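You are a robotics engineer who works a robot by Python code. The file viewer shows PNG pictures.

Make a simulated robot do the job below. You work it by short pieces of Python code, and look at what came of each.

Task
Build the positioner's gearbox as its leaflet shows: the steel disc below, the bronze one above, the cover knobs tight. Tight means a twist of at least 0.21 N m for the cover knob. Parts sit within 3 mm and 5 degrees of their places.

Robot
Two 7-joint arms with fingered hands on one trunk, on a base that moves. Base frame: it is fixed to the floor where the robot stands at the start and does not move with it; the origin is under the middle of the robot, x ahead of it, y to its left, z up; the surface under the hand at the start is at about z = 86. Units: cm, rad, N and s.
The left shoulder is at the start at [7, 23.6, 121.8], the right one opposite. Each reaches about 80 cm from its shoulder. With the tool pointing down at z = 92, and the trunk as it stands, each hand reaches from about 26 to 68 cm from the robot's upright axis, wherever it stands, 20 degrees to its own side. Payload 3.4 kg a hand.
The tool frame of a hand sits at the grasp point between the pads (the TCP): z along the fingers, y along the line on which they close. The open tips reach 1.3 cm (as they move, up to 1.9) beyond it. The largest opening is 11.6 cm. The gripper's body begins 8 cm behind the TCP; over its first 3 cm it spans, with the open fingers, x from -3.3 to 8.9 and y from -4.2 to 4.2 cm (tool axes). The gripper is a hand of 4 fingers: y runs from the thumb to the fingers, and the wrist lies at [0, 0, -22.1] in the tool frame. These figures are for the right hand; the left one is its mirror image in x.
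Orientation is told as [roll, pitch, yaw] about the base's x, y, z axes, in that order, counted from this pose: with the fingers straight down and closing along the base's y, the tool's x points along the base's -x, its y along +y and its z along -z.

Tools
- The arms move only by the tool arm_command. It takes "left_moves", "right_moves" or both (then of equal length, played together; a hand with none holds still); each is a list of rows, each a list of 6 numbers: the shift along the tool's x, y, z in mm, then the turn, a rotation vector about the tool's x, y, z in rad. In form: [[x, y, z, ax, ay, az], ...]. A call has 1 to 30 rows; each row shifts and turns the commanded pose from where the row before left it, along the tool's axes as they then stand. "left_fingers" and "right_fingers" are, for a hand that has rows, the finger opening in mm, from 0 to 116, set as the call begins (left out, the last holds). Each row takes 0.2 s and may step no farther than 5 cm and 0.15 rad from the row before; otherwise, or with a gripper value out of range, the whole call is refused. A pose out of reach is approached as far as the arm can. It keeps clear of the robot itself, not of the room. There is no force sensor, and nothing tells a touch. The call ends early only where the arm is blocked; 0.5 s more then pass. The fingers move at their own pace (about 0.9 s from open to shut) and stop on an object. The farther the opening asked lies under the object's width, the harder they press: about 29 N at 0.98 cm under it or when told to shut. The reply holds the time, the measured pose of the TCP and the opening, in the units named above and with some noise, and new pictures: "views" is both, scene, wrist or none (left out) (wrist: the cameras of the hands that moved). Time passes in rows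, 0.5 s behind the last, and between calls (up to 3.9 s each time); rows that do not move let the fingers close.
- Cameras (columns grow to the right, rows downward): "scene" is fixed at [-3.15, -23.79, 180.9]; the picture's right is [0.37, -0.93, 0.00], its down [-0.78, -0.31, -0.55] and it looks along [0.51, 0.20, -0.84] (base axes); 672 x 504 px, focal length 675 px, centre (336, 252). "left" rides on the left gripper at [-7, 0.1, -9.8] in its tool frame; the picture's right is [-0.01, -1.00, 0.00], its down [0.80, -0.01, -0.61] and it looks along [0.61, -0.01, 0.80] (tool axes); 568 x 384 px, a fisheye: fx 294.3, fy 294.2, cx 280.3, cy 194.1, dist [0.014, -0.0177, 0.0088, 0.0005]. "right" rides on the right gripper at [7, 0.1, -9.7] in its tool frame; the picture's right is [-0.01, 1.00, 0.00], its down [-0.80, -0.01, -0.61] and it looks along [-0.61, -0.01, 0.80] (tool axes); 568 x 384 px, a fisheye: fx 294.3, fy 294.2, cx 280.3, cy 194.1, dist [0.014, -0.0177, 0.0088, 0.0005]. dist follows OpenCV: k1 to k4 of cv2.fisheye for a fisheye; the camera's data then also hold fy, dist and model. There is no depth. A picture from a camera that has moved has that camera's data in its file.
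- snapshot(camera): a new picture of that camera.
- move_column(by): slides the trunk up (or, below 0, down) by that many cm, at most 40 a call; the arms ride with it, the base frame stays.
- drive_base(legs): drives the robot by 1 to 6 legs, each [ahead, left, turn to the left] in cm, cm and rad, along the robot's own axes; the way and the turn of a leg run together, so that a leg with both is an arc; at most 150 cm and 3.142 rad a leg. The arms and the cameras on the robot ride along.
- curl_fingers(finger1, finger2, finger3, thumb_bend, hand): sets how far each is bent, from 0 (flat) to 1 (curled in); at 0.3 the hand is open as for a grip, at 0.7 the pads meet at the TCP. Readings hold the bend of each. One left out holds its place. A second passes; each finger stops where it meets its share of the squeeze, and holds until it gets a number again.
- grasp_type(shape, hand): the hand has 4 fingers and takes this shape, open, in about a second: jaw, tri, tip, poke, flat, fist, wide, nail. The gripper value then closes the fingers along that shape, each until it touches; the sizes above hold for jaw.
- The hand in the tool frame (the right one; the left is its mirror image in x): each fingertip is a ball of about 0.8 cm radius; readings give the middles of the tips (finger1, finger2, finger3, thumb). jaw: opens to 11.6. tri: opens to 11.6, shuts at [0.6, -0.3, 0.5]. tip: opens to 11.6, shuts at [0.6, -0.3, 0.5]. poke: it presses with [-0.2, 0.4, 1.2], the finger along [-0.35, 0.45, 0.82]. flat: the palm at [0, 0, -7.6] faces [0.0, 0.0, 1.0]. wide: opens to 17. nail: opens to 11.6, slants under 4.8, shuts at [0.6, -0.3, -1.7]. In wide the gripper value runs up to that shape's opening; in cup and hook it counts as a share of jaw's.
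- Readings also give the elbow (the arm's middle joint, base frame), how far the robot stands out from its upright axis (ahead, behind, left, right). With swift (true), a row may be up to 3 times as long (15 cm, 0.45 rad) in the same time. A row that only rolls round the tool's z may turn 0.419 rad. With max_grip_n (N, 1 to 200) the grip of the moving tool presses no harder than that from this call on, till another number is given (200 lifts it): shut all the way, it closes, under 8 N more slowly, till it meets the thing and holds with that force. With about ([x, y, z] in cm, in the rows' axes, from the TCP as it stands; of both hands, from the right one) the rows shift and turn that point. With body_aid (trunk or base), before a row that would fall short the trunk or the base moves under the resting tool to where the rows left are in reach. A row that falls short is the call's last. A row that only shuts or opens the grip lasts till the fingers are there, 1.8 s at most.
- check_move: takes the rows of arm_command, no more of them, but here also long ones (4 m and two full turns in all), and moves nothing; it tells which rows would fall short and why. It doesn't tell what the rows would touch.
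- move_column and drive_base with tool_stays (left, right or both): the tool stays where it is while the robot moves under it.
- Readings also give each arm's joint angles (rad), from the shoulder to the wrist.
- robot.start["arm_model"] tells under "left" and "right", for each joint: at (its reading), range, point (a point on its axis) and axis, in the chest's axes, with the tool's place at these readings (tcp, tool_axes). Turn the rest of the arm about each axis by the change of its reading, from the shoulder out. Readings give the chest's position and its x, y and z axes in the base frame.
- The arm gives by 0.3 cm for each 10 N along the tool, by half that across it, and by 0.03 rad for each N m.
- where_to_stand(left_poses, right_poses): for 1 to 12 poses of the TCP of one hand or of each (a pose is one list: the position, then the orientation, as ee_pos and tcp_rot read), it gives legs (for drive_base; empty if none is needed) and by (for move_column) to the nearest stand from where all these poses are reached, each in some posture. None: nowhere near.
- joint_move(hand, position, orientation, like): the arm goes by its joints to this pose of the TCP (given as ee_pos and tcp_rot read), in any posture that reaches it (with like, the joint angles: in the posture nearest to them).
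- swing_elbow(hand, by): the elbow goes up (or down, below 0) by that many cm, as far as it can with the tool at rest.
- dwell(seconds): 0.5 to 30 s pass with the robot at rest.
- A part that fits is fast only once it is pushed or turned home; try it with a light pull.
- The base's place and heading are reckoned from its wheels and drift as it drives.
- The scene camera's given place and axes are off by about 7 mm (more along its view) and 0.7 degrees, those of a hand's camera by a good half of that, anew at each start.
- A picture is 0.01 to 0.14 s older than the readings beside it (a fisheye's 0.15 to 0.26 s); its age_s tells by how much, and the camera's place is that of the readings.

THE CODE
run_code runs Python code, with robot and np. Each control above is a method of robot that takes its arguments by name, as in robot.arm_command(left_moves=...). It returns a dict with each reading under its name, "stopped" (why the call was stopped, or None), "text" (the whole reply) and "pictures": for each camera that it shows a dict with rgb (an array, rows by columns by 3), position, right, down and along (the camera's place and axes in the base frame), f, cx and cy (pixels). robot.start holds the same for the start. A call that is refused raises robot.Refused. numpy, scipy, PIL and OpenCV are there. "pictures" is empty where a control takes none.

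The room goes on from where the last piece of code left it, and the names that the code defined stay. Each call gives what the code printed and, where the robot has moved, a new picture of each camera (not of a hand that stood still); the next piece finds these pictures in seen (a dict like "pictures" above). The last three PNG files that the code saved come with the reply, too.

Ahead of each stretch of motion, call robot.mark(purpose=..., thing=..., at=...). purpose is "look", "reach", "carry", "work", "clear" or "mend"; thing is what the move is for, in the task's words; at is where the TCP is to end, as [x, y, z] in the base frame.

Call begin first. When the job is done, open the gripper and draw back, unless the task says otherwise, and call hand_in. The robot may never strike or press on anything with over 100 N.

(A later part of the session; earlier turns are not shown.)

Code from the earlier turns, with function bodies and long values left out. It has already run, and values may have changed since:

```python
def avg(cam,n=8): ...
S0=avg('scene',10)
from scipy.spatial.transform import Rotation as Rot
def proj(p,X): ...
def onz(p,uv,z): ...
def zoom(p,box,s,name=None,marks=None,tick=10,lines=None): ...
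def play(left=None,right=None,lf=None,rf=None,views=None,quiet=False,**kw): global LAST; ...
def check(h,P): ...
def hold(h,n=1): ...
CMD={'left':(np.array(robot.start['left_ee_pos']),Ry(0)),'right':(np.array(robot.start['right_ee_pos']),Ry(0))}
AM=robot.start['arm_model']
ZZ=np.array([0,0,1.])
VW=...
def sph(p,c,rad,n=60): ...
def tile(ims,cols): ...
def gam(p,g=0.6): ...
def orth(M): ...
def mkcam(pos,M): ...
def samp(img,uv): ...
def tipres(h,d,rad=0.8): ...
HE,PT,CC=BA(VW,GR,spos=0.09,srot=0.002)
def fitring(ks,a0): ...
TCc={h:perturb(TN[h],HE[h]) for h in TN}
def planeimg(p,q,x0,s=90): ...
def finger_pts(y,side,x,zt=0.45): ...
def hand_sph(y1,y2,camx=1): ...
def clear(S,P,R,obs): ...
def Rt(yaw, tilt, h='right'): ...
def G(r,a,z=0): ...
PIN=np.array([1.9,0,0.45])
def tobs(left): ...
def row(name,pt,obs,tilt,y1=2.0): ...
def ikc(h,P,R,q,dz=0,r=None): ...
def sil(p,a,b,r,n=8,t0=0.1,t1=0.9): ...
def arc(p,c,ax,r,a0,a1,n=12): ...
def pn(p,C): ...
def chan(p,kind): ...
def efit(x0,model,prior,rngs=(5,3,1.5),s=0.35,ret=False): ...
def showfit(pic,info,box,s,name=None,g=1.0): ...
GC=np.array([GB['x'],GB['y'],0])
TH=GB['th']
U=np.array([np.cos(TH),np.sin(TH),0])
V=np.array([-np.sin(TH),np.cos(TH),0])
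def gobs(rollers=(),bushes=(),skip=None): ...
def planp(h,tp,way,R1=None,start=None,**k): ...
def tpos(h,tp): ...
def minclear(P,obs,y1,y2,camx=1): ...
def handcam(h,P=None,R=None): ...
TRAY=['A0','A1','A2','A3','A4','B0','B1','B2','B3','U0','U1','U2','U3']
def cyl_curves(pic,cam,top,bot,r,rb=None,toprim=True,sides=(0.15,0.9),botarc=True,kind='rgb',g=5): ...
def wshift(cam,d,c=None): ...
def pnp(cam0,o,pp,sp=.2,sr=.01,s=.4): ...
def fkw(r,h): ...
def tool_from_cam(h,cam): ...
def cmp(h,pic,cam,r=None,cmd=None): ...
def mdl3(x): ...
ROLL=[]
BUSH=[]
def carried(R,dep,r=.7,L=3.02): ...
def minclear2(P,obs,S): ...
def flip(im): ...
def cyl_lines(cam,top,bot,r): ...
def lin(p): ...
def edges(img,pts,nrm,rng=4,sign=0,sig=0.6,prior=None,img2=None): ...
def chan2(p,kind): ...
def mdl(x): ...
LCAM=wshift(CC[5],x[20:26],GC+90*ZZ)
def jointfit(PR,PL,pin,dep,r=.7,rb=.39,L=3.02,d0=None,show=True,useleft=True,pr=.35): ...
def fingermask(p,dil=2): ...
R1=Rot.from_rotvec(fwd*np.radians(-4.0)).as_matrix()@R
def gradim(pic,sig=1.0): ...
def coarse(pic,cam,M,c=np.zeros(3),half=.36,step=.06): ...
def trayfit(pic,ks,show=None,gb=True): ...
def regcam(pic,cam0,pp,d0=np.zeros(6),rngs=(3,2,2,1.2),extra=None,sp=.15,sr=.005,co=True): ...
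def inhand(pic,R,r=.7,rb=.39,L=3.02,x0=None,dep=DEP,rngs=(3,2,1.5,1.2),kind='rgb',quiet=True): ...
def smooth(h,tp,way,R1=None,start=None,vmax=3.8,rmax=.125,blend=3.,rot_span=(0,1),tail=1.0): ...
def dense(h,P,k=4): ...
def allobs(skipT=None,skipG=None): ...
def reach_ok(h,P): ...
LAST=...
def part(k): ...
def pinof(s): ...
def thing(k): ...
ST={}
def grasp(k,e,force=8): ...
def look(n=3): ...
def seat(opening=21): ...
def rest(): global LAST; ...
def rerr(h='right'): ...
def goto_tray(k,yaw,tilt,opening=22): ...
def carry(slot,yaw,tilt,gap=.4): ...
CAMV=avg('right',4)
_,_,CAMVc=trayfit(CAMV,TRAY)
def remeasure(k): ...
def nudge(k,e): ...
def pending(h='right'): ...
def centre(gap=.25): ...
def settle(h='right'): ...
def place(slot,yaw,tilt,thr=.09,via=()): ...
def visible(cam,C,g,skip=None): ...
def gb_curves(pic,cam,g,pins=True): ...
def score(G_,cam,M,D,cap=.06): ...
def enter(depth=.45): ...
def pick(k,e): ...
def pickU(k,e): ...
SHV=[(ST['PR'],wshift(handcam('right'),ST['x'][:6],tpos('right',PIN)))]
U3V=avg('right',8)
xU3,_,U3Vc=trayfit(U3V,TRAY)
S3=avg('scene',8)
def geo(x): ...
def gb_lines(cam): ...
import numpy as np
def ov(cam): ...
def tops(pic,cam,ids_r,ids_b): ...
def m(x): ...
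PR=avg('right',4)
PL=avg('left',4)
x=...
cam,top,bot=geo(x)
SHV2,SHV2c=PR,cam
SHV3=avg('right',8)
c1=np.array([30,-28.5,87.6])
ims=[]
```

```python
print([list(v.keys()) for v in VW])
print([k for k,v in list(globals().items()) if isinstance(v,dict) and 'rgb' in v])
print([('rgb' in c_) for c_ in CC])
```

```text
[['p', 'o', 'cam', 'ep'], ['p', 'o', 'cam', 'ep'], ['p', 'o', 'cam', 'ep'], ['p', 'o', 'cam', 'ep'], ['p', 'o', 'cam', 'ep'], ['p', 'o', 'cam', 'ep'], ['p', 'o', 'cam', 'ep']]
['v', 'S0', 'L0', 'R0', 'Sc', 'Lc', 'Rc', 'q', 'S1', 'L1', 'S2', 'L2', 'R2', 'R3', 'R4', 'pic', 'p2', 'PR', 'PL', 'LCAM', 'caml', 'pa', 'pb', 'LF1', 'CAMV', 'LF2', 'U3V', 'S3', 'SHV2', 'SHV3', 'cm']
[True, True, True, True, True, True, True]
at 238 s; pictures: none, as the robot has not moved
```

```python
ims=[]
for p,cm in ((U3V,U3Vc),(CAMV,CAMVc),(VW[4]['p'],CC[4]),(VW[0]['p'],CC[0]),(S3,CC[0])):
    q=dict(cm); q['rgb']=gam(p,.55)
    uv=proj(cm,c1); d=np.linalg.norm(c1-cm['position']); h=int(3.2*cm['f']/d)+2
    print(uv,d,cm['position'])
    box=(max(0,int(uv[0]-h)),max(0,int(uv[1]-h)),int(uv[0]+h),int(uv[1]+h))
    ims.append(zoom(q,box,600/(2*h)))
tile(ims,3).save('a.png')
```

```text
[26.07596862 43.67416855] 11.943141987278533 [ 27.71961698 -18.97148548  94.42978073]
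[ 95.18763241 128.33796348] 16.11858370357814 [ 19.3087185  -18.47025793  94.30145615]
[173.71932121  69.58589871] 43.407213216235355 [ 27.80072363 -11.40072948 127.43672038]
[462.82629675 445.76110491] 98.07127742601851 [ -3.05022075 -23.15935729 179.7799105 ]
[462.82629675 445.76110491] 98.07127742601851 [ -3.05022075 -23.15935729 179.7799105 ]
at 238 s; pictures: a.png
```

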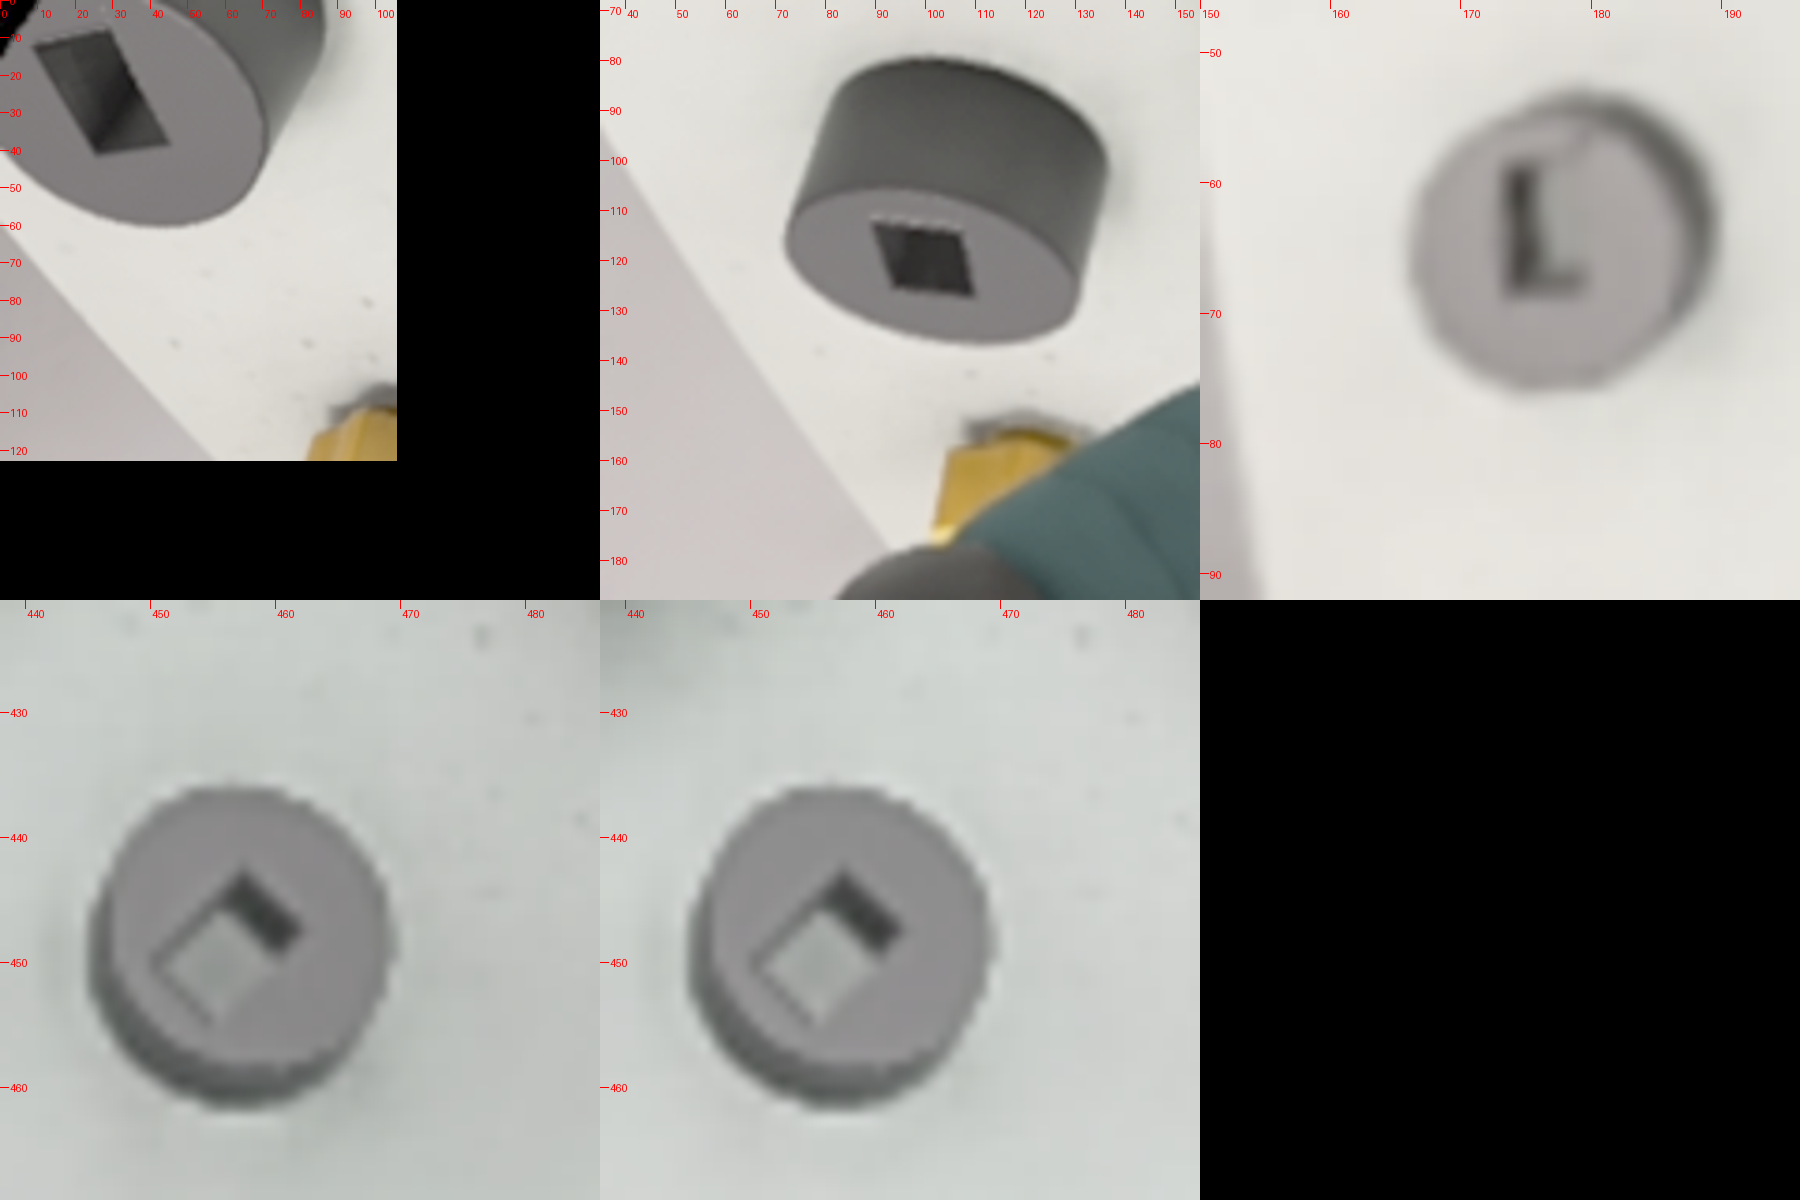

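```python
for cm,pts in ((U3Vc,[(8.8,12.3),(29.3,7.7),(45.6,38.7),(25.9,41.6)]),(CAMVc,[(89.2,112.4),(107.4,114.4),(110,127.4),(93.4,125.6)])):
    for z in (87.8,88.0): print(z,[onz(cm,np.array(p_)-.5,z)[:2].round(2) for p_ in pts])
def seg(a,b,n=8,t0=.12,t1=.88): return a+(b-a)*np.linspace(t0,t1,n)[:,None]
def slot_pts(top,d,n_,ecc,a,b):
    "top: centre of the top face; d: from the slot toward the bulge"
    c=top-ecc*d; return [c+a*d+b*n_,c+a*d-b*n_,c-a*d-b*n_,c-a*d+b*n_]
def cam_curves(pic,cam,top,ax,d,r,H,ecc,a,b,g=5,bot=True,sides=True,rim=(0,350,36),slot=True):
    n_=np.cross(ax,d); S=slot_pts(top,d,n_,ecc,a,b)
    M=[(pic,cam,arc(cam,top,ax,r,*rim),'rgb',0,g)]
    if slot: M+=[(pic,cam,seg(S[i],S[(i+1)%4]),'rgb',0,g) for i in range(4)]
    if bot: M.append((pic,cam,arc(cam,top-H*ax,ax,r,-75,75,14),'rgb',0,g))
    if sides: M+=[(pic,cam,C,'rgb',0,g) for C in sil(cam,top-H*ax,top,r,6,.15,.85)]
    return M
views=[(U3V,U3Vc),(CAMV,CAMVc),(VW[4]['p'],CC[4]),(S3,CC[0])]
def mc(x):
    top=np.array([x[0],x[1],x[2]]); d=np.array([np.cos(x[3]),np.sin(x[3]),0]); M=[]
    for k,(p,cm) in enumerate(views):
        cm=wshift(cm,np.r_[x[9+3*k:12+3*k],0,0,0])
        M+=cam_curves(p,cm,top,ZZ,d,x[4],x[5],x[6],x[7],x[8],sides=k<2,slot=k<2)
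    return M
x0=np.r_[29.4,-27.9,87.9,TH,1.65,1.7,.25,.8,.5,np.zeros(12)]
A=np.array([onz(CAMVc,np.array(p_)-.5,87.9) for p_ in [(89.2,112.4),(107.4,114.4),(110,127.4),(93.4,125.6)]]); dd=(A[2]+A[3]-A[0]-A[1]); x0[3]=np.arctan2(dd[1],dd[0]); x0[:2]=(A.mean(0)+.25*dd/np.linalg.norm(dd))[:2]; print(x0[:4])
xc,info=efit(x0,mc,lambda x:np.r_[x[9:15]/.06,x[15:]/.15,(x[2]-x[5]-86.18)/.05],rngs=(6,4,3,2,1.5,1.2))
print(xc.round(3),np.degrees(xc[3]),info['n'],info['med'])
ims=[]
for k,(p,cm) in enumerate(views):
    cm=wshift(cm,np.r_[xc[9+3*k:12+3*k],0,0,0]); q=dict(cm); q['rgb']=gam(p,.55)
    uv=proj(cm,xc[:3]-.8*ZZ); d=np.linalg.norm(c1-cm['position']); h=int(2.8*cm['f']/d)+2
    box=(max(0,int(uv[0]-h)),max(0,int(uv[1]-h)),int(uv[0]+h),int(uv[1]+h))
    ims.append(zoom(q,box,600/(2*h),lines=[proj(cm,m_[2]) for m_ in mc(xc) if m_[0] is p]))
tile(ims,2).save('a.png')
```

```text
87.8 [array([ 28.61, -27.51]), array([ 29.  , -26.73]), array([ 30.24, -27.35]), array([ 29.84, -28.13])]
88.0 [array([ 28.58, -27.26]), array([ 28.96, -26.5 ]), array([ 30.16, -27.09]), array([ 29.77, -27.85])]
87.8 [array([ 28.21, -27.52]), array([ 28.61, -26.71]), array([ 29.73, -27.31]), array([ 29.35, -28.11])]
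88.0 [array([ 27.94, -27.25]), array([ 28.32, -26.46]), array([ 29.41, -27.04]), array([ 29.05, -27.82])]
[ 29.04996494 -27.39322163  87.9         -0.48032982]
[ 29.875 -28.377  87.156  -0.459   1.674   0.957   0.304   0.774   0.507  -0.014   0.033   0.009  -0.322  -0.008  -0.055   0.179  -0.454  -0.066   0.206
  -0.45    0.07 ] -26.29241226119306 221 0.12047543819576821
at 238 s; pictures: a.png
```

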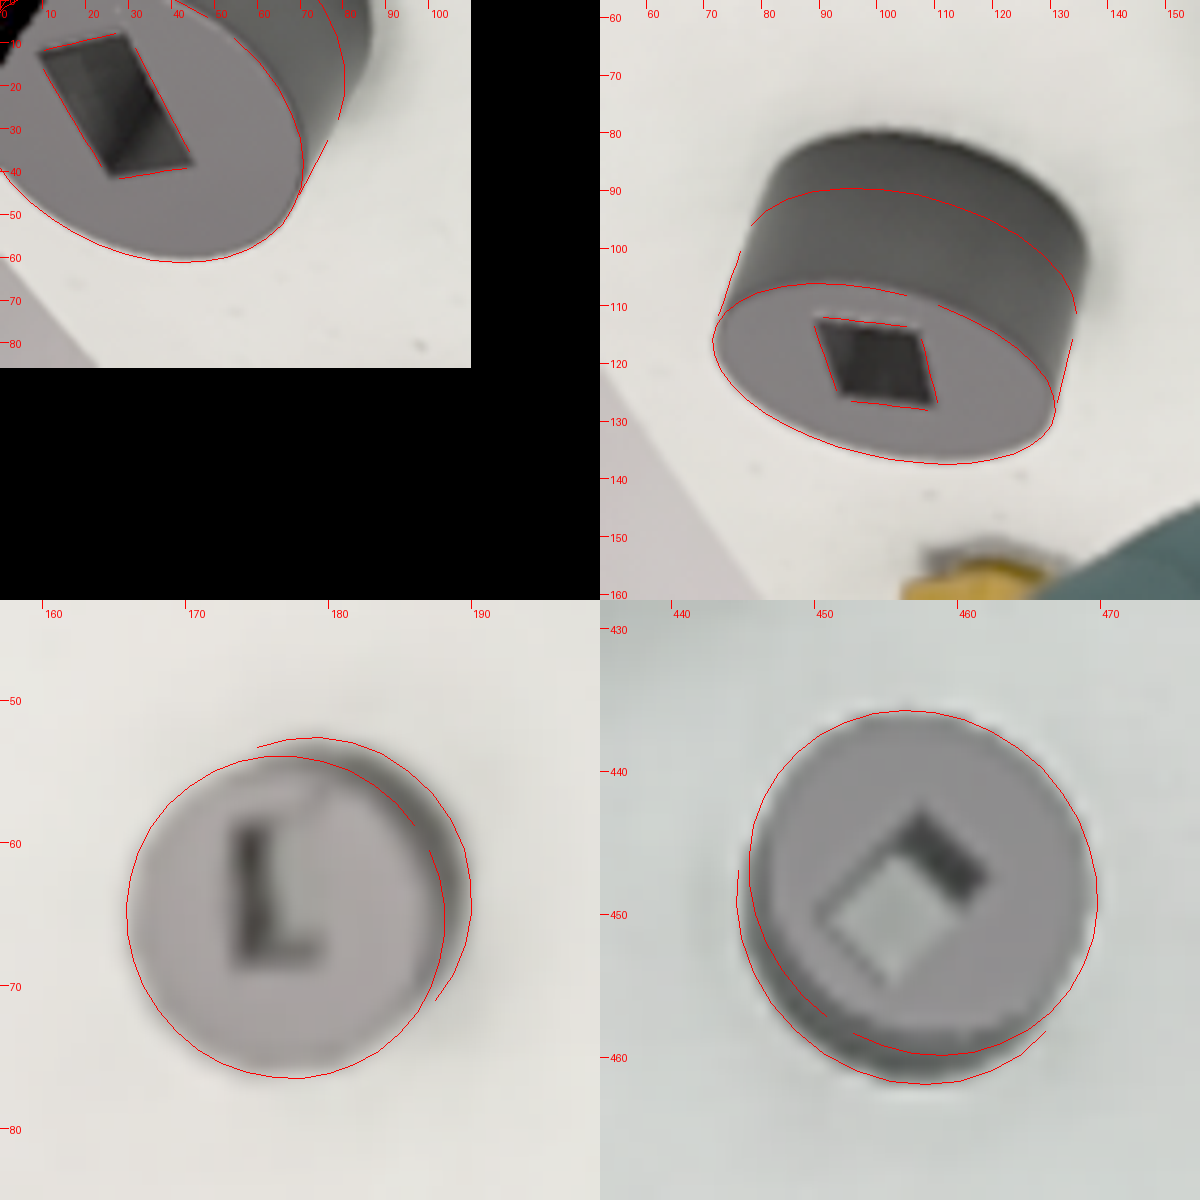

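```python
x0=xc.copy(); x0[2]=87.68; x0[5]=1.5; x0[4]=1.56; x0[7]=.72; x0[8]=.47; x0[6]=.28
top=np.array(xc[:3]); 
pc=proj(wshift(U3Vc,np.r_[xc[9:12],0,0,0]),top); t2=onz(U3Vc,pc,87.68); x0[:2]=t2[:2]; x0[9:]=0
pc=proj(wshift(CAMVc,np.r_[xc[12:15],0,0,0]),top); t3=onz(CAMVc,pc,87.68); x0[12:14]=(t2-t3)[:2]; print(t2,t3)
xc,info=efit(x0,mc,lambda x:np.r_[x[9:12]/.06,x[12:15]/.15,x[15:]/.15,(x[2]-x[5]-86.18)/.05],rngs=(3,3,2,1.5,1.2))
print(xc.round(3),np.degrees(xc[3]),info['n'],info['med'])
ims=[]
for k,(p,cm) in enumerate(views):
    cm=wshift(cm,np.r_[xc[9+3*k:12+3*k],0,0,0]); q=dict(cm); q['rgb']=gam(p,.55)
    uv=proj(cm,xc[:3]-.8*ZZ); d=np.linalg.norm(c1-cm['position']); h=int(2.8*cm['f']/d)+2
    box=(max(0,int(uv[0]-h)),max(0,int(uv[1]-h)),int(uv[0]+h),int(uv[1]+h))
    ims.append(zoom(q,box,600/(2*h),lines=[proj(cm,m_[2]) for m_ in mc(xc) if m_[0] is p]))
tile(ims,2).save('a.png')
# shaft views
ims=[flip(zoom(dict(p,rgb=gam(p,.6)),b,s_)) for p,b,s_ in ((SHV2,(235,10,315,90),8),(SHV3,(230,70,320,160),7.1))]
print(type(SHV), len(SHV))
tile(ims,2).save('b.png')
```

```text
[ 29.72991359 -27.71917982  87.68      ] [ 29.47662958 -27.71494444  87.68      ]
[ 29.734 -27.918  87.678  -0.459   1.59    1.533   0.29    0.735   0.482  -0.046   0.021   0.167   0.085  -0.047   0.11    0.05   -0.084  -0.05    0.152
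  -0.007   0.041] -26.32406673856558 246 0.10499802298413914
<class 'list'> 1
at 238 s; pictures: a.png, b.png
```

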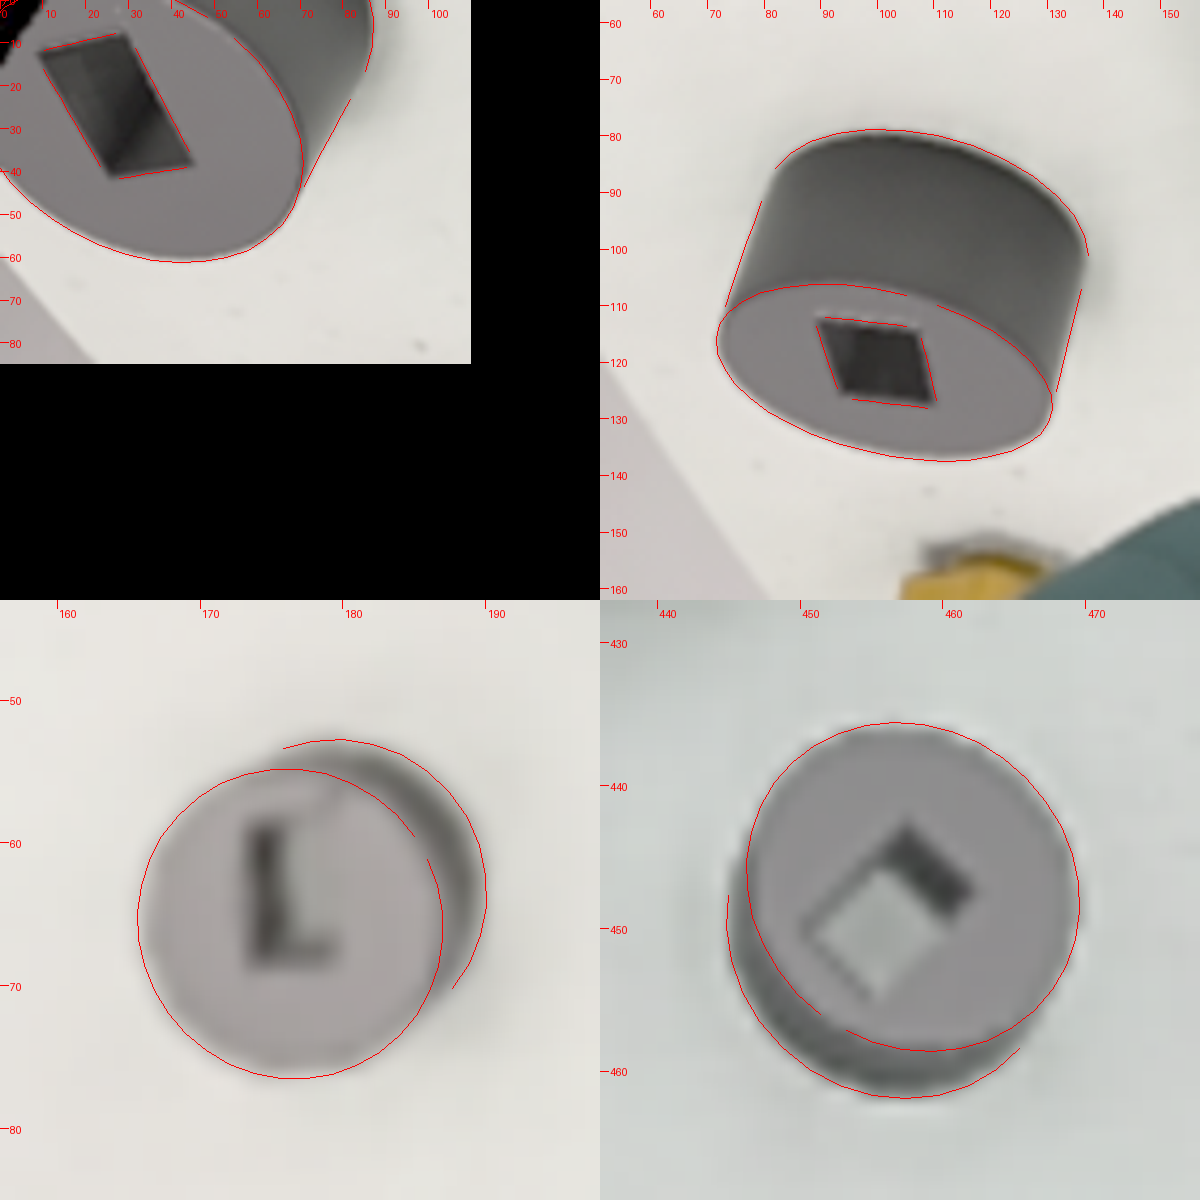

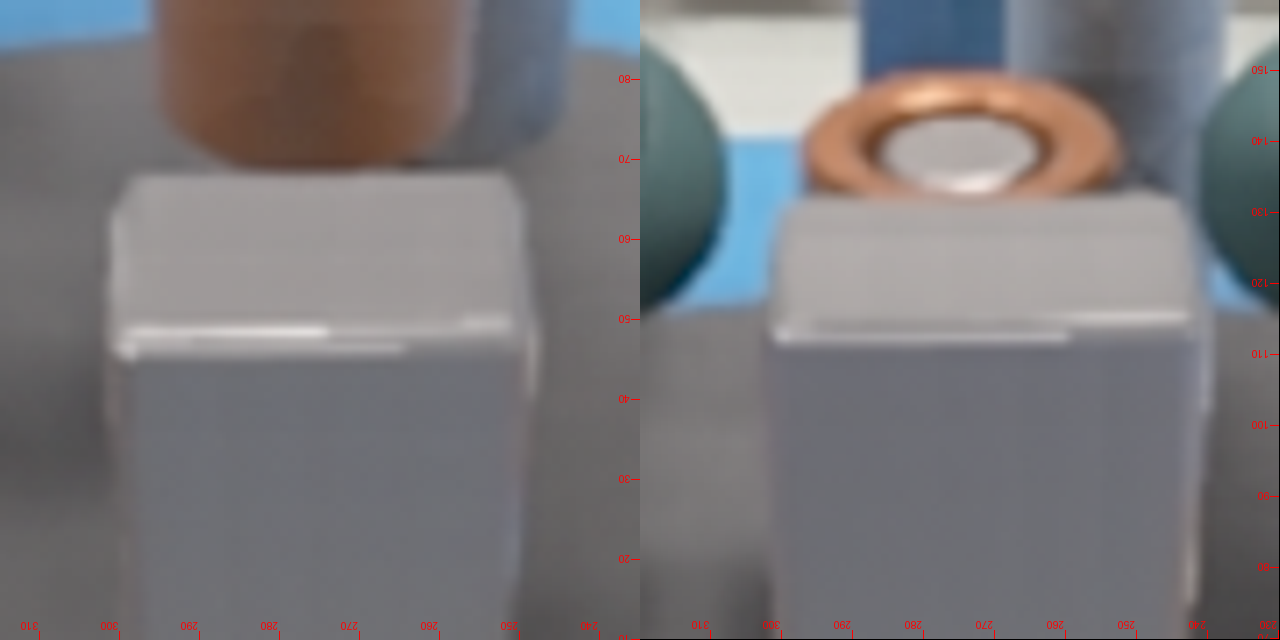

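```python
CAM1=dict(top=xc[:3].copy(),ang=xc[3]); CR,CH,CE,CA,CB=1.58,1.52,.29,.735,.482
print([type(a) for a in SHV[0]] if isinstance(SHV[0],(list,tuple)) else type(SHV[0]))
def tops(pic,cam,ids_r,ids_b,sides=True):
    M=[]
    for i in ids_r:
        t=G(6.22,40*i-10,91.15); M+=[(pic,cam,arc(cam,t-.04*ZZ,ZZ,.68,110,250,8),'rgb',0,8)]
        if sides: M+=[(pic,cam,C,'rgb',0,8) for C in sil(cam,t-3*ZZ,t,.7,8,.3,.9)]
    for i in ids_b:
        t=G(3.41,90*i,91.15); M+=[(pic,cam,arc(cam,t-.04*ZZ,ZZ,.76,90,270,10),'rgb',0,8)]
        if sides: M+=[(pic,cam,C,'rgb',0,8) for C in sil(cam,t-3*ZZ,t,.78,8,.3,.9)]
    return M
cam0=handcam('right'); pp=tpos('right',PIN); d0=np.array([0.02,-.17,-.2,0,0,0])
x3,info=efit(d0,lambda x:tops(SHV3,wshift(cam0,x,pp),[2,3,7,8],[0,1,3]),lambda x:np.r_[(x[:3]-d0[:3])/.15,x[3:]/.006],rngs=(4,3,2,1.5,1.2)); SHV3c=wshift(cam0,x3,pp); print(x3.round(3),info['n'],info['med'])
def box_lines(cam,c,a,b,zt,zb,th=0):
    u=np.cos(th)*U+np.sin(th)*V; v=np.cross(ZZ,u); S=[np.r_[c[:2],zt]+i*b*u+j*a*v for i,j in((1,1),(1,-1),(-1,-1),(-1,1))]
    return [proj(cam,seg(S[i],S[(i+1)%4],8,0,1)) for i in range(4)]+[proj(cam,seg(p_,np.r_[p_[:2],zb],8,0,1)) for p_ in S]
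PL=avg('left',8); xl,il,caml=regcam(PL,LCAM,GC+90*ZZ,rngs=(2,1.5,1.5,1.2),sp=.04,sr=.0015); c=proj(caml,GC+91*ZZ).astype(int)
ims=[flip(zoom(dict(SHV3,rgb=gam(SHV3,.7)),(40,0,540,180),3.4,lines=gb_lines(SHV3c)+box_lines(SHV3c,GC,.7,.45,92.48,88.1)))]
tile(ims,1).save('a.png')
tile([flip(zoom(dict(SHV2,rgb=gam(SHV2,.7)),(235,10,315,90),8,lines=box_lines(SHV2c,GC,.7,.45,92.48,88.1))),flip(zoom(dict(PL,rgb=gam(PL,.7)),(c[0]-25,c[1]-25,c[0]+25,c[1]+25),12.8,lines=box_lines(caml,GC,.7,.45,92.48,88.1)))],2).save('b.png')
```

```text
[<class 'dict'>, <class 'dict'>]
[ 0.077 -0.163 -0.26  -0.01  -0.005  0.002] 114 0.2866249668930572
at 238 s; pictures: a.png, b.png
```

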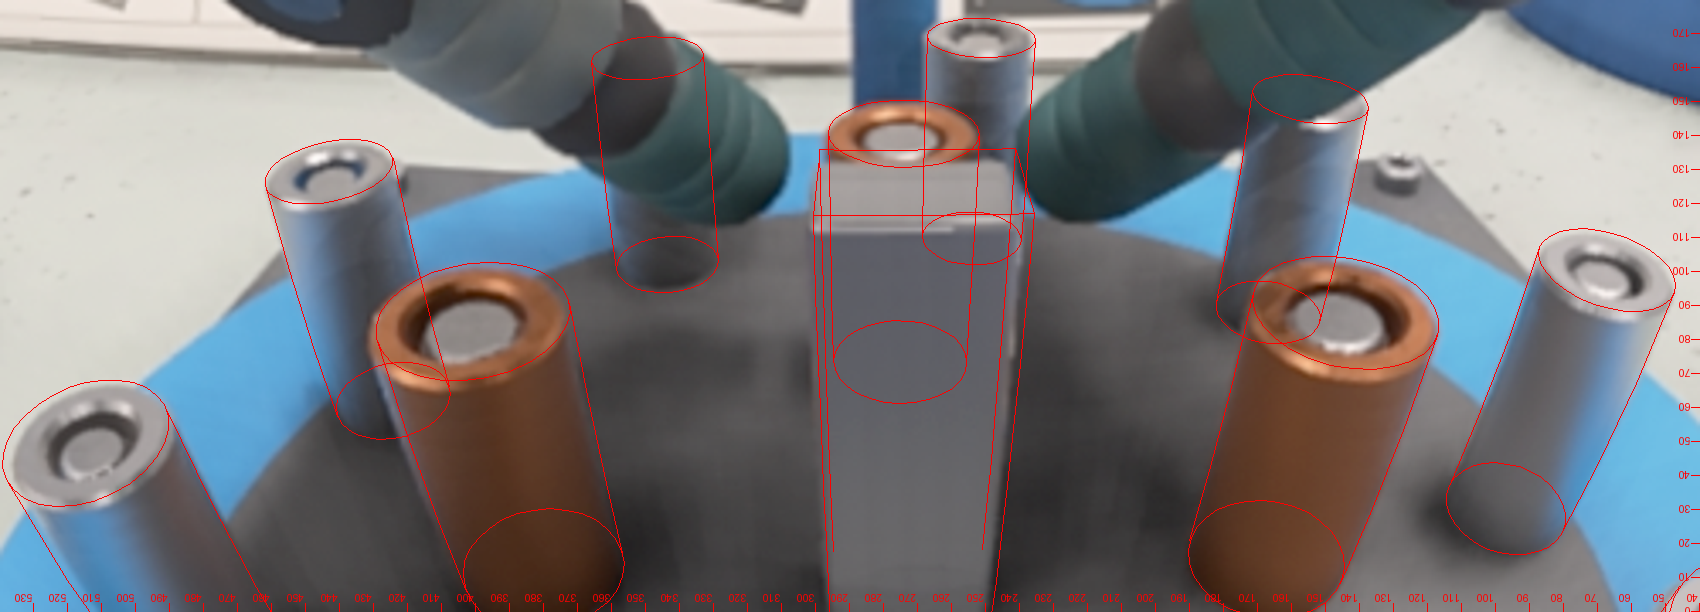

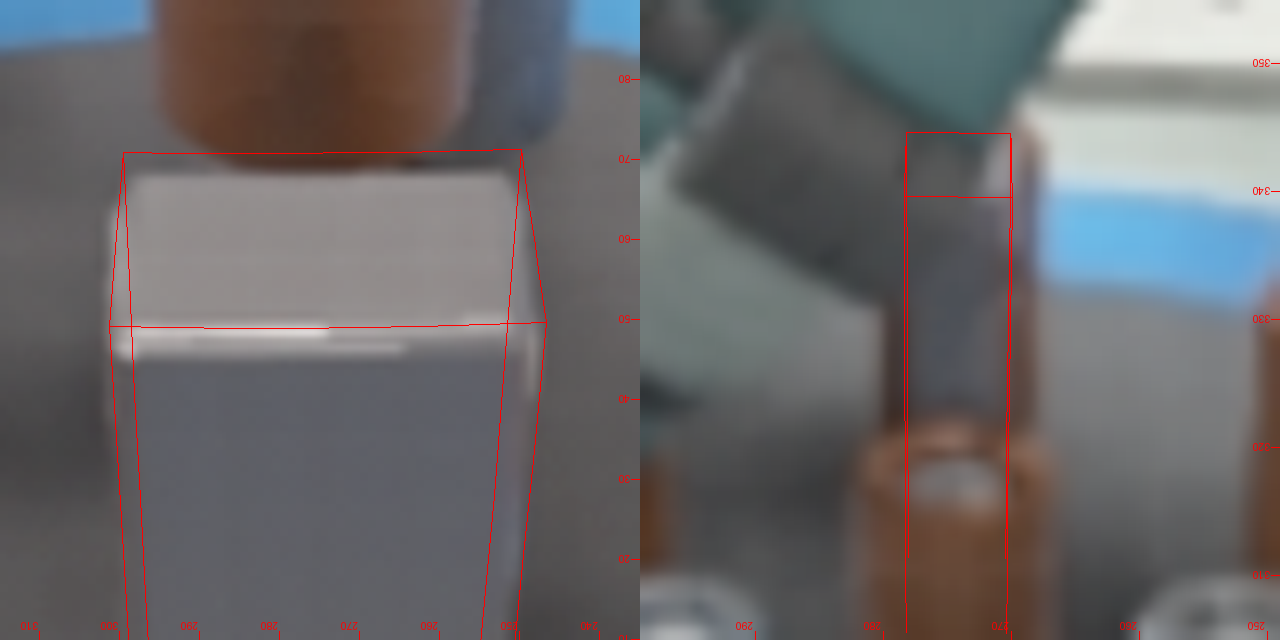

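```python
obsG=[o for o in gobs(ROLL,BUSH)][:-2]
for yw in (-30,-15,0,15,30):
    R=Rt(yw,0); out=[]
    for zt in (90.5,90,89.5,89.1):
        P=np.r_[(GC-CE*V)[:2],zt+.45]
        out.append((round(clear(hand_sph(1.08,1.08),P,R,obsG),2),round(clear(hand_sph(1.9,1.9),P,R,obsG),2)))
    print(yw,out)
print(np.round(AM['right']['range'],2)); q=np.array(LAST['right_joint angles']); print(q)
for nm,P,yw in (('pick',np.r_[CAM1['top'][:2],87.6],82),('pick',np.r_[CAM1['top'][:2],87.6],60),('place',np.r_[GC[:2],89.6],0),('place',np.r_[GC[:2],94.6],0),('place',np.r_[GC[:2],89.6],-15)):
    qq,er,mg=ikc('right',P,Rt(yw,0),q); print(nm,yw,qq.round(2),round(er,2),mg.round(2))
print(hand_sph(1.08,1.08).round(2)[:14])
```

```text
-30 [(np.float64(-0.77), np.float64(-1.05)), (np.float64(-1.06), np.float64(-1.31)), (np.float64(-1.21), np.float64(-1.42)), (np.float64(-1.38), np.float64(-1.53))]
-15 [(np.float64(-0.29), np.float64(-0.5)), (np.float64(-0.49), np.float64(-0.63)), (np.float64(-0.68), np.float64(-0.77)), (np.float64(-0.81), np.float64(-0.88))]
0 [(np.float64(0.12), np.float64(0.27)), (np.float64(0.12), np.float64(0.18)), (np.float64(0.1), np.float64(0.11)), (np.float64(0.04), np.float64(0.07))]
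15 [(np.float64(-0.29), np.float64(-0.5)), (np.float64(-0.49), np.float64(-0.63)), (np.float64(-0.68), np.float64(-0.77)), (np.float64(-0.81), np.float64(-0.88))]
30 [(np.float64(-0.77), np.float64(-1.05)), (np.float64(-1.06), np.float64(-1.31)), (np.float64(-1.21), np.float64(-1.42)), (np.float64(-1.38), np.float64(-1.53))]
[[-1.15  2.97]
 [-0.4   2.57]
 [-2.57  2.57]
 [ 0.03  2.51]
 [-2.86  2.86]
 [-2.01  2.01]
 [-3.    3.  ]]
[ 1.314  0.288 -1.686  1.731  0.674 -1.412  0.003]
pick 82 [ 1.07  1.35 -1.39  1.72  1.41 -1.31 -2.61] 0.0 [1.9  1.22 1.18 0.8  1.45 0.7  0.39]
pick 60 [ 0.98  1.34 -1.28  1.72  1.4  -1.33 -2.23] 0.0 [1.98 1.22 1.28 0.8  1.47 0.68 0.77]
place 0 [ 1.38  0.2  -1.67  1.38  1.42 -1.42 -0.36] 0.0 [1.59 0.6  0.89 1.13 1.44 0.59 2.65]
place 0 [ 1.51  0.21 -1.69  1.43  1.54 -1.45 -0.34] 0.0 [1.46 0.61 0.88 1.09 1.32 0.55 2.66]
place -15 [ 1.36  0.2  -1.65  1.38  1.4  -1.43 -0.1 ] 0.0 [1.61 0.6  0.92 1.13 1.46 0.58 2.91]
[[ 1.9   1.08  0.45  0.8 ]
 [ 1.9   1.43  0.05  0.85]
 [ 1.9   1.79 -0.34  0.9 ]
 [ 1.9   2.14 -0.74  0.95]
 [ 1.9   2.5  -1.14  1.  ]
 [ 1.9   2.85 -1.53  1.05]
 [ 1.9   3.21 -1.93  1.1 ]
 [ 1.9   3.56 -2.33  1.15]
 [ 1.9   3.92 -2.73  1.2 ]
 [ 1.9   3.69 -3.8   1.25]
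 [ 1.9   3.45 -4.88  1.25]
 [ 1.9   3.22 -5.95  1.25]
 [ 1.9   2.98 -7.03  1.25]
 [ 1.9   2.75 -8.1   1.25]]
at 238 s; pictures: none, as the robot has not moved
```

```python
for tilt in (20,30,40,50):
  for yw in (-50,-45,-40,40,45,50):
    R=Rt(yw,tilt); out=[]
    for zt in (90.5,90,89.5,89.1):
        P=np.r_[(GC-CE*V)[:2],zt]-R@PIN
        out.append('%5.2f/%5.2f'%(clear(hand_sph(2.15,.7),P,R,obsG),clear(hand_sph(2.7,2.0),P,R,obsG)))
    print(tilt,yw,*out)
```

```text
20 -50  0.22/-0.15 -0.12/-0.39 -0.52/-0.54 -0.75/-0.57
20 -45  0.40/-0.01  0.03/-0.25 -0.29/-0.48 -0.61/-0.60
20 -40  0.29/-0.13  0.01/-0.39 -0.32/-0.62 -0.67/-0.78
20 40  0.06/-0.30 -0.36/-0.80 -0.67/-0.90 -0.94/-0.90
20 45  0.18/-0.26 -0.12/-0.60 -0.55/-0.80 -0.75/-1.01
20 50 -0.07/-0.30 -0.20/-0.75 -0.54/-0.95 -0.75/-1.03
30 -50  0.21/ 0.31  0.09/-0.19 -0.26/-0.64 -0.53/-0.78
30 -45  0.34/ 0.35  0.17/-0.12 -0.08/-0.46 -0.44/-0.72
30 -40  0.07/ 0.19 -0.13/-0.17 -0.23/-0.59 -0.41/-0.78
30 40 -0.13/ 0.12 -0.21/-0.20 -0.38/-0.70 -0.68/-1.08
30 45 -0.04/ 0.14 -0.18/-0.20 -0.22/-0.70 -0.52/-0.87
30 50 -0.29/-0.13 -0.47/-0.22 -0.52/-0.70 -0.52/-0.99
40 -50  0.01/ 0.23 -0.12/ 0.14 -0.23/-0.24 -0.52/-0.57
40 -45  0.07/ 0.29 -0.09/ 0.12 -0.19/-0.27 -0.48/-0.62
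40 -40 -0.19/-0.01 -0.38/-0.16 -0.47/-0.29 -0.47/-0.59
40 40 -0.32/-0.05 -0.40/-0.07 -0.40/-0.31 -0.41/-0.56
40 45 -0.24/-0.05 -0.41/-0.13 -0.42/-0.16 -0.42/-0.56
40 50 -0.51/-0.33 -0.70/-0.42 -0.70/-0.42 -0.70/-0.56
50 -50 -0.23/ 0.07 -0.29/-0.37 -0.78/-0.76 -1.03/-1.12
50 -45 -0.19/ 0.05 -0.33/-0.31 -0.60/-0.71 -0.75/-1.08
50 -40 -0.47/-0.24 -0.64/-0.32 -0.65/-0.58 -0.65/-0.80
50 40 -0.48/-0.18 -0.53/-0.18 -0.56/-0.50 -0.69/-0.69
50 45 -0.48/-0.20 -0.57/-0.26 -0.57/-0.26 -0.59/-0.52
50 50 -0.70/-0.50 -0.86/-0.54 -0.86/-0.54 -0.86/-0.54
at 238 s; pictures: none, as the robot has not moved
```

```python
TIP=np.array([0,0,.45]); TRAY.clear()
def pathclear(h,P,y1,y2,obs):
    D=dense(h,P); S=hand_sph(y1,y2,1 if h=='right' else -1)
    return np.array([clear(S,p_[0],p_[1],obs) for p_ in D])
p0=tpos('right',TIP); tgt=np.r_[CAM1['top'][:2],87.35]-np.array([-.03,-.22,-.05])
Rp=Rt(np.degrees(CAM1['ang']-TH)+90,0); print(np.degrees(CAM1['ang']-TH)+90)
P=smooth('right',TIP,[p0+5.5*ZZ,np.array([43,-8,98.]),np.r_[tgt[:2],94.],tgt],Rp,rot_span=(.1,.82))
obs=gobs(ROLL,BUSH)
cl=pathclear('right',P,2.0,2.0,obs); print(len(P),cl.round(1)[:30]); print(check('right',P))
print(np.array([p_[0] for p_ in P]).round(1))
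```

```text
86.43126791144957
21 [0.3 0.4 0.5 0.7 1.1 1.6 2.1 2.7 3.  3.2 3.5 3.8 3.7 3.8 3.9 4.2 4.5 4.7 4.7 4.6 4.7 4.7 4.9 5.1 5.2 5.4 5.6 6.  6.3 6.8]
every row is in reach
right fingertips at the last pose, as now bent (base frame): [[27.2, -28.5, 87.3], [28.9, -25.1, 87.3], [32.3, -26.8, 87.4], [30.7, -30.3, 87.3]]
[[ 53.7   7.9  93.7]
 [ 53.7   7.8  96. ]
 [ 52.7   6.4  97.9]
 [ 51.    3.9  98.1]
 [ 49.3   1.5  98.2]
 [ 47.8  -0.8  98.3]
 [ 46.1  -3.2  98.3]
 [ 44.5  -5.5  98.4]
 [ 42.9  -8.   98.3]
 [ 41.3 -10.3  98. ]
 [ 39.7 -12.7  97.5]
 [ 38.1 -15.1  97. ]
 [ 36.6 -17.4  96.5]
 [ 35.  -19.8  96.1]
 [ 33.5 -22.1  95.6]
 [ 31.9 -24.5  95.1]
 [ 30.5 -26.7  94.3]
 [ 29.8 -27.7  91.7]
 [ 29.8 -27.7  89.6]
 [ 29.8 -27.7  88.4]
 [ 29.8 -27.7  87.8]]
at 238 s; pictures: scene
```

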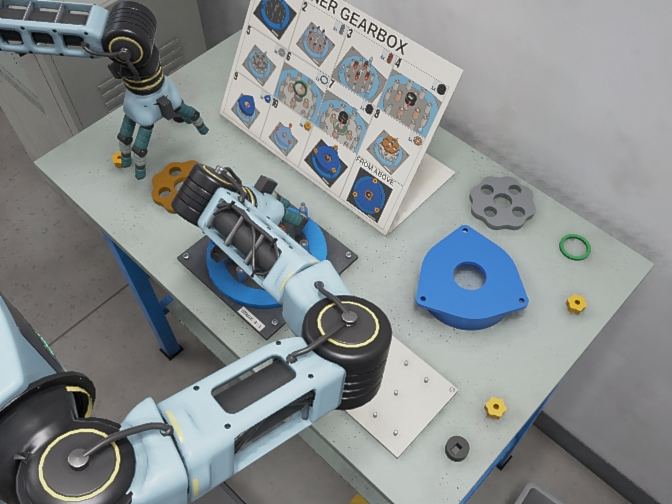

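```python
print(pathclear('right',P,2.3,2.3,obs)[:6].round(2))
robot.mark(purpose='reach',thing='black cam (lower)',at=[float(v) for v in P[-1][0]])
play(right=P+hold_last(P) if 'hold_last' in globals() else P+[P[-1]],rf=30); rest(); print(rerr().round(2),pending())
PR=avg('right',4); cam0=handcam('right'); pp=tpos('right',TIP)
def dirv(a): return np.array([np.cos(a),np.sin(a),0])
def camfit_table(pic,cam,top,ang,show='a.png',rngs=(8,5,3,2,1.5,1.2),sp=.3):
    def m(x): return cam_curves(pic,cam,top+x[:3],ZZ,dirv(ang+x[3]),CR,CH,CE,CA,CB,sides=False)
    x,info=efit(np.zeros(4),m,lambda x:np.r_[x[:2]/sp,x[2]/.15,x[3]/.05],rngs=rngs)
    uv=proj(cam,top); h=75
    if show: flip(zoom(dict(pic,rgb=gam(pic,.65)),(int(uv[0]-h),int(uv[1]-h),int(uv[0]+h),int(uv[1]+h)),6,lines=[proj(cam,m_[2]) for m_ in m(x)])).save(show)
    print('cam fit',x.round(3),info['n'],round(info['med'],2)); return top+x[:3],ang+x[3]
camg=wshift(cam0,np.array([-.03,-.22,-.05,0,0,0]),pp)
t1,a1=camfit_table(PR,camg,CAM1['top'],CAM1['ang'])
Pf,Rf=tool_from_cam('right',camg); print('cam top in tool',(Rf.T@(t1-Pf)).round(3), 'bulge dir in tool',np.degrees(np.arctan2(*(Rf.T@dirv(a1))[[1,0]])))
```

```text
[0.62 0.66 0.77 0.92 1.31 1.76]
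right t=243.5 pos [ 29.87 -27.64  87.75] rpy [-0.11  0.   63.94] err [ 0.11  0.06 -0.1 ] [-0.05 -0.1   0.27] w 2.95 stopped None
   tips [[1.91, 2.35, 0.54], [-1.9, 2.23, 0.47], [-1.91, -2.28, 0.43], [1.91, -2.29, 0.51]] q [1.412, 1.344, -1.765, 1.738, 1.464, -1.248, -2.656]
[ 0.11  0.07 -0.12] [0. 0. 0.]
cam fit [-0.091 -0.084  0.084 -0.032] 67 0.21
cam top in tool [0.116 0.045 0.038] bulge dir in tool -88.14949037775652
at 244 s; pictures: scene, right, a.png
```

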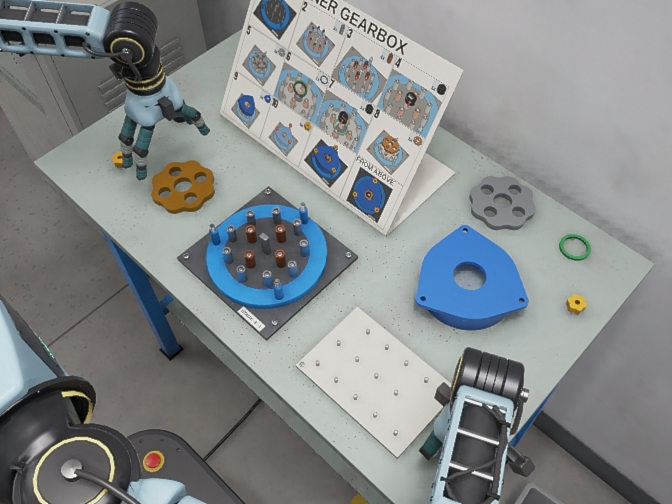

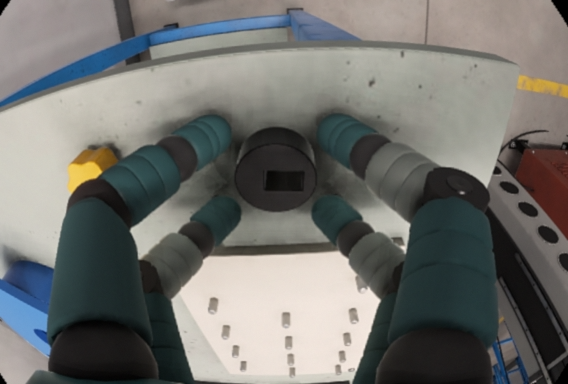

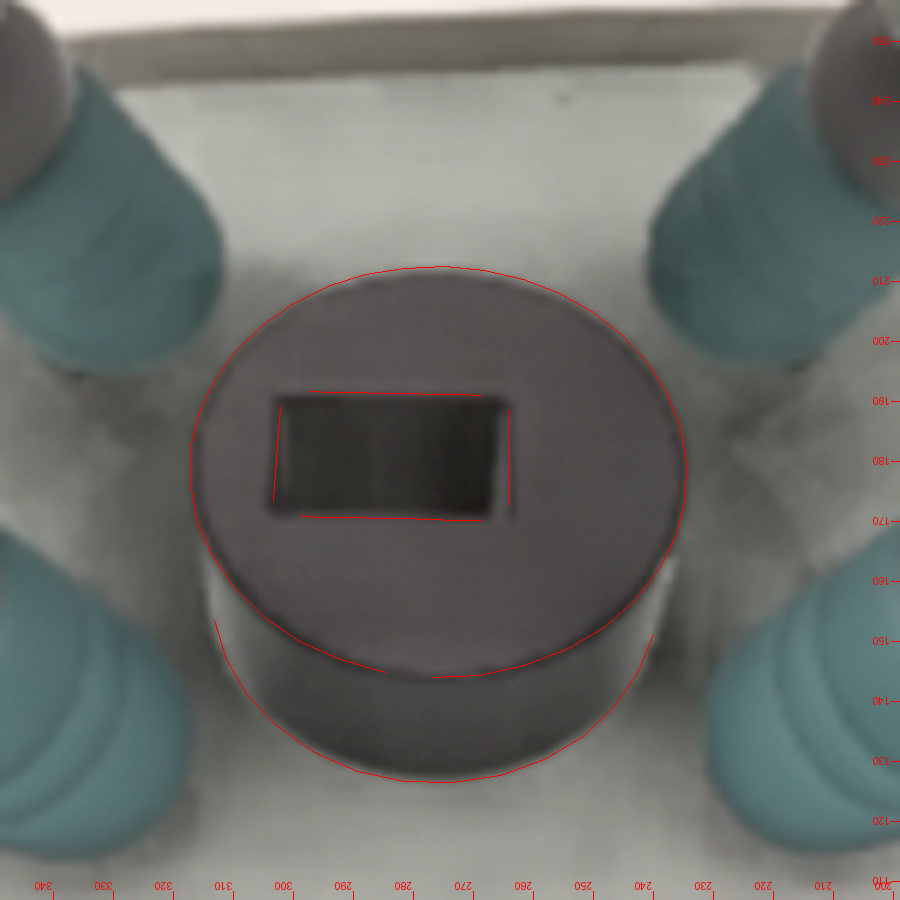

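```python
R0_=CMD['right'][1]; R1_=R0_@Rot.from_rotvec([0,0,np.radians(1.8)]).as_matrix()
p1=tpos('right',TIP)+R0_@np.array([.11,-.03,.1])
P=planp('right',TIP,[p1],R1_,n=1)
play(right=P+[P[-1]],quiet=True)
play(right=hold('right',4),rf=0,max_grip_n=8); rest()
PR=avg('right',4)
def cam_inhand(pic,h,x0,show='a.png',rngs=(4,3,2,1.5,1.2),sd=(.2,.2,.15,.03,.03,.05)):
    "pose of the held cam in the tool frame: top centre, lean about x and y, bulge direction"
    cam=dict(pic); cam.update({k:TCc[h][k] for k in('position','right','down','along')})
    def geo(x):
        Q=Rot.from_rotvec([x[3],x[4],0]).as_matrix(); return x[:3],Q@np.array([0,0,-1.]),Q@dirv(x[5])
    def m(x):
        t,ax,d=geo(x); M=cam_curves(pic,cam,t,ax,d,CR,CH,CE,CA,CB,sides=False,slot=False,g=4)
        S=slot_pts(t,d,np.cross(ax,d),CE,CA,CB); M+=[(pic,cam,seg(S[i],S[i+1 if i<3 else 0]),'rgb',0,4) for i in (1,3)]
        return M
    x,info=efit(np.array(x0,float),m,lambda x:(x-np.array(x0))/np.array(sd),rngs=rngs)
    uv=proj(cam,x[:3]); hh=75
    if show: flip(zoom(dict(pic,rgb=gam(pic,.65)),(int(uv[0]-hh),int(uv[1]-hh),int(uv[0]+hh),int(uv[1]+hh)),6,lines=[proj(cam,m_[2]) for m_ in m(x)])).save(show)
    print('in hand',x[:3].round(3),np.degrees(x[3:]).round(1),info['n'],round(info['med'],2)); return x
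xh=cam_inhand(PR,'right',[0,.1,-.06,0,0,-np.pi/2])
```

```text
right t=246.5 pos [ 29.85 -27.86  87.65] rpy [-0.4  -0.23 61.99] err [ 0.11 -0.05 -0.1 ] [ 0.01 -0.46  0.12] w 0.68 stopped None
   tips [[1.82, 0.86, 0.31], [-1.92, 0.99, 0.31], [-1.91, -1.18, 0.39], [2.02, -0.89, 0.34]] q [1.408, 1.344, -1.763, 1.733, 1.464, -1.244, -2.627]
in hand [ 0.014 -0.113 -0.135] [ -0.8   1.2 -91. ] 27 0.09
at 247 s; pictures: scene, right, a.png
```

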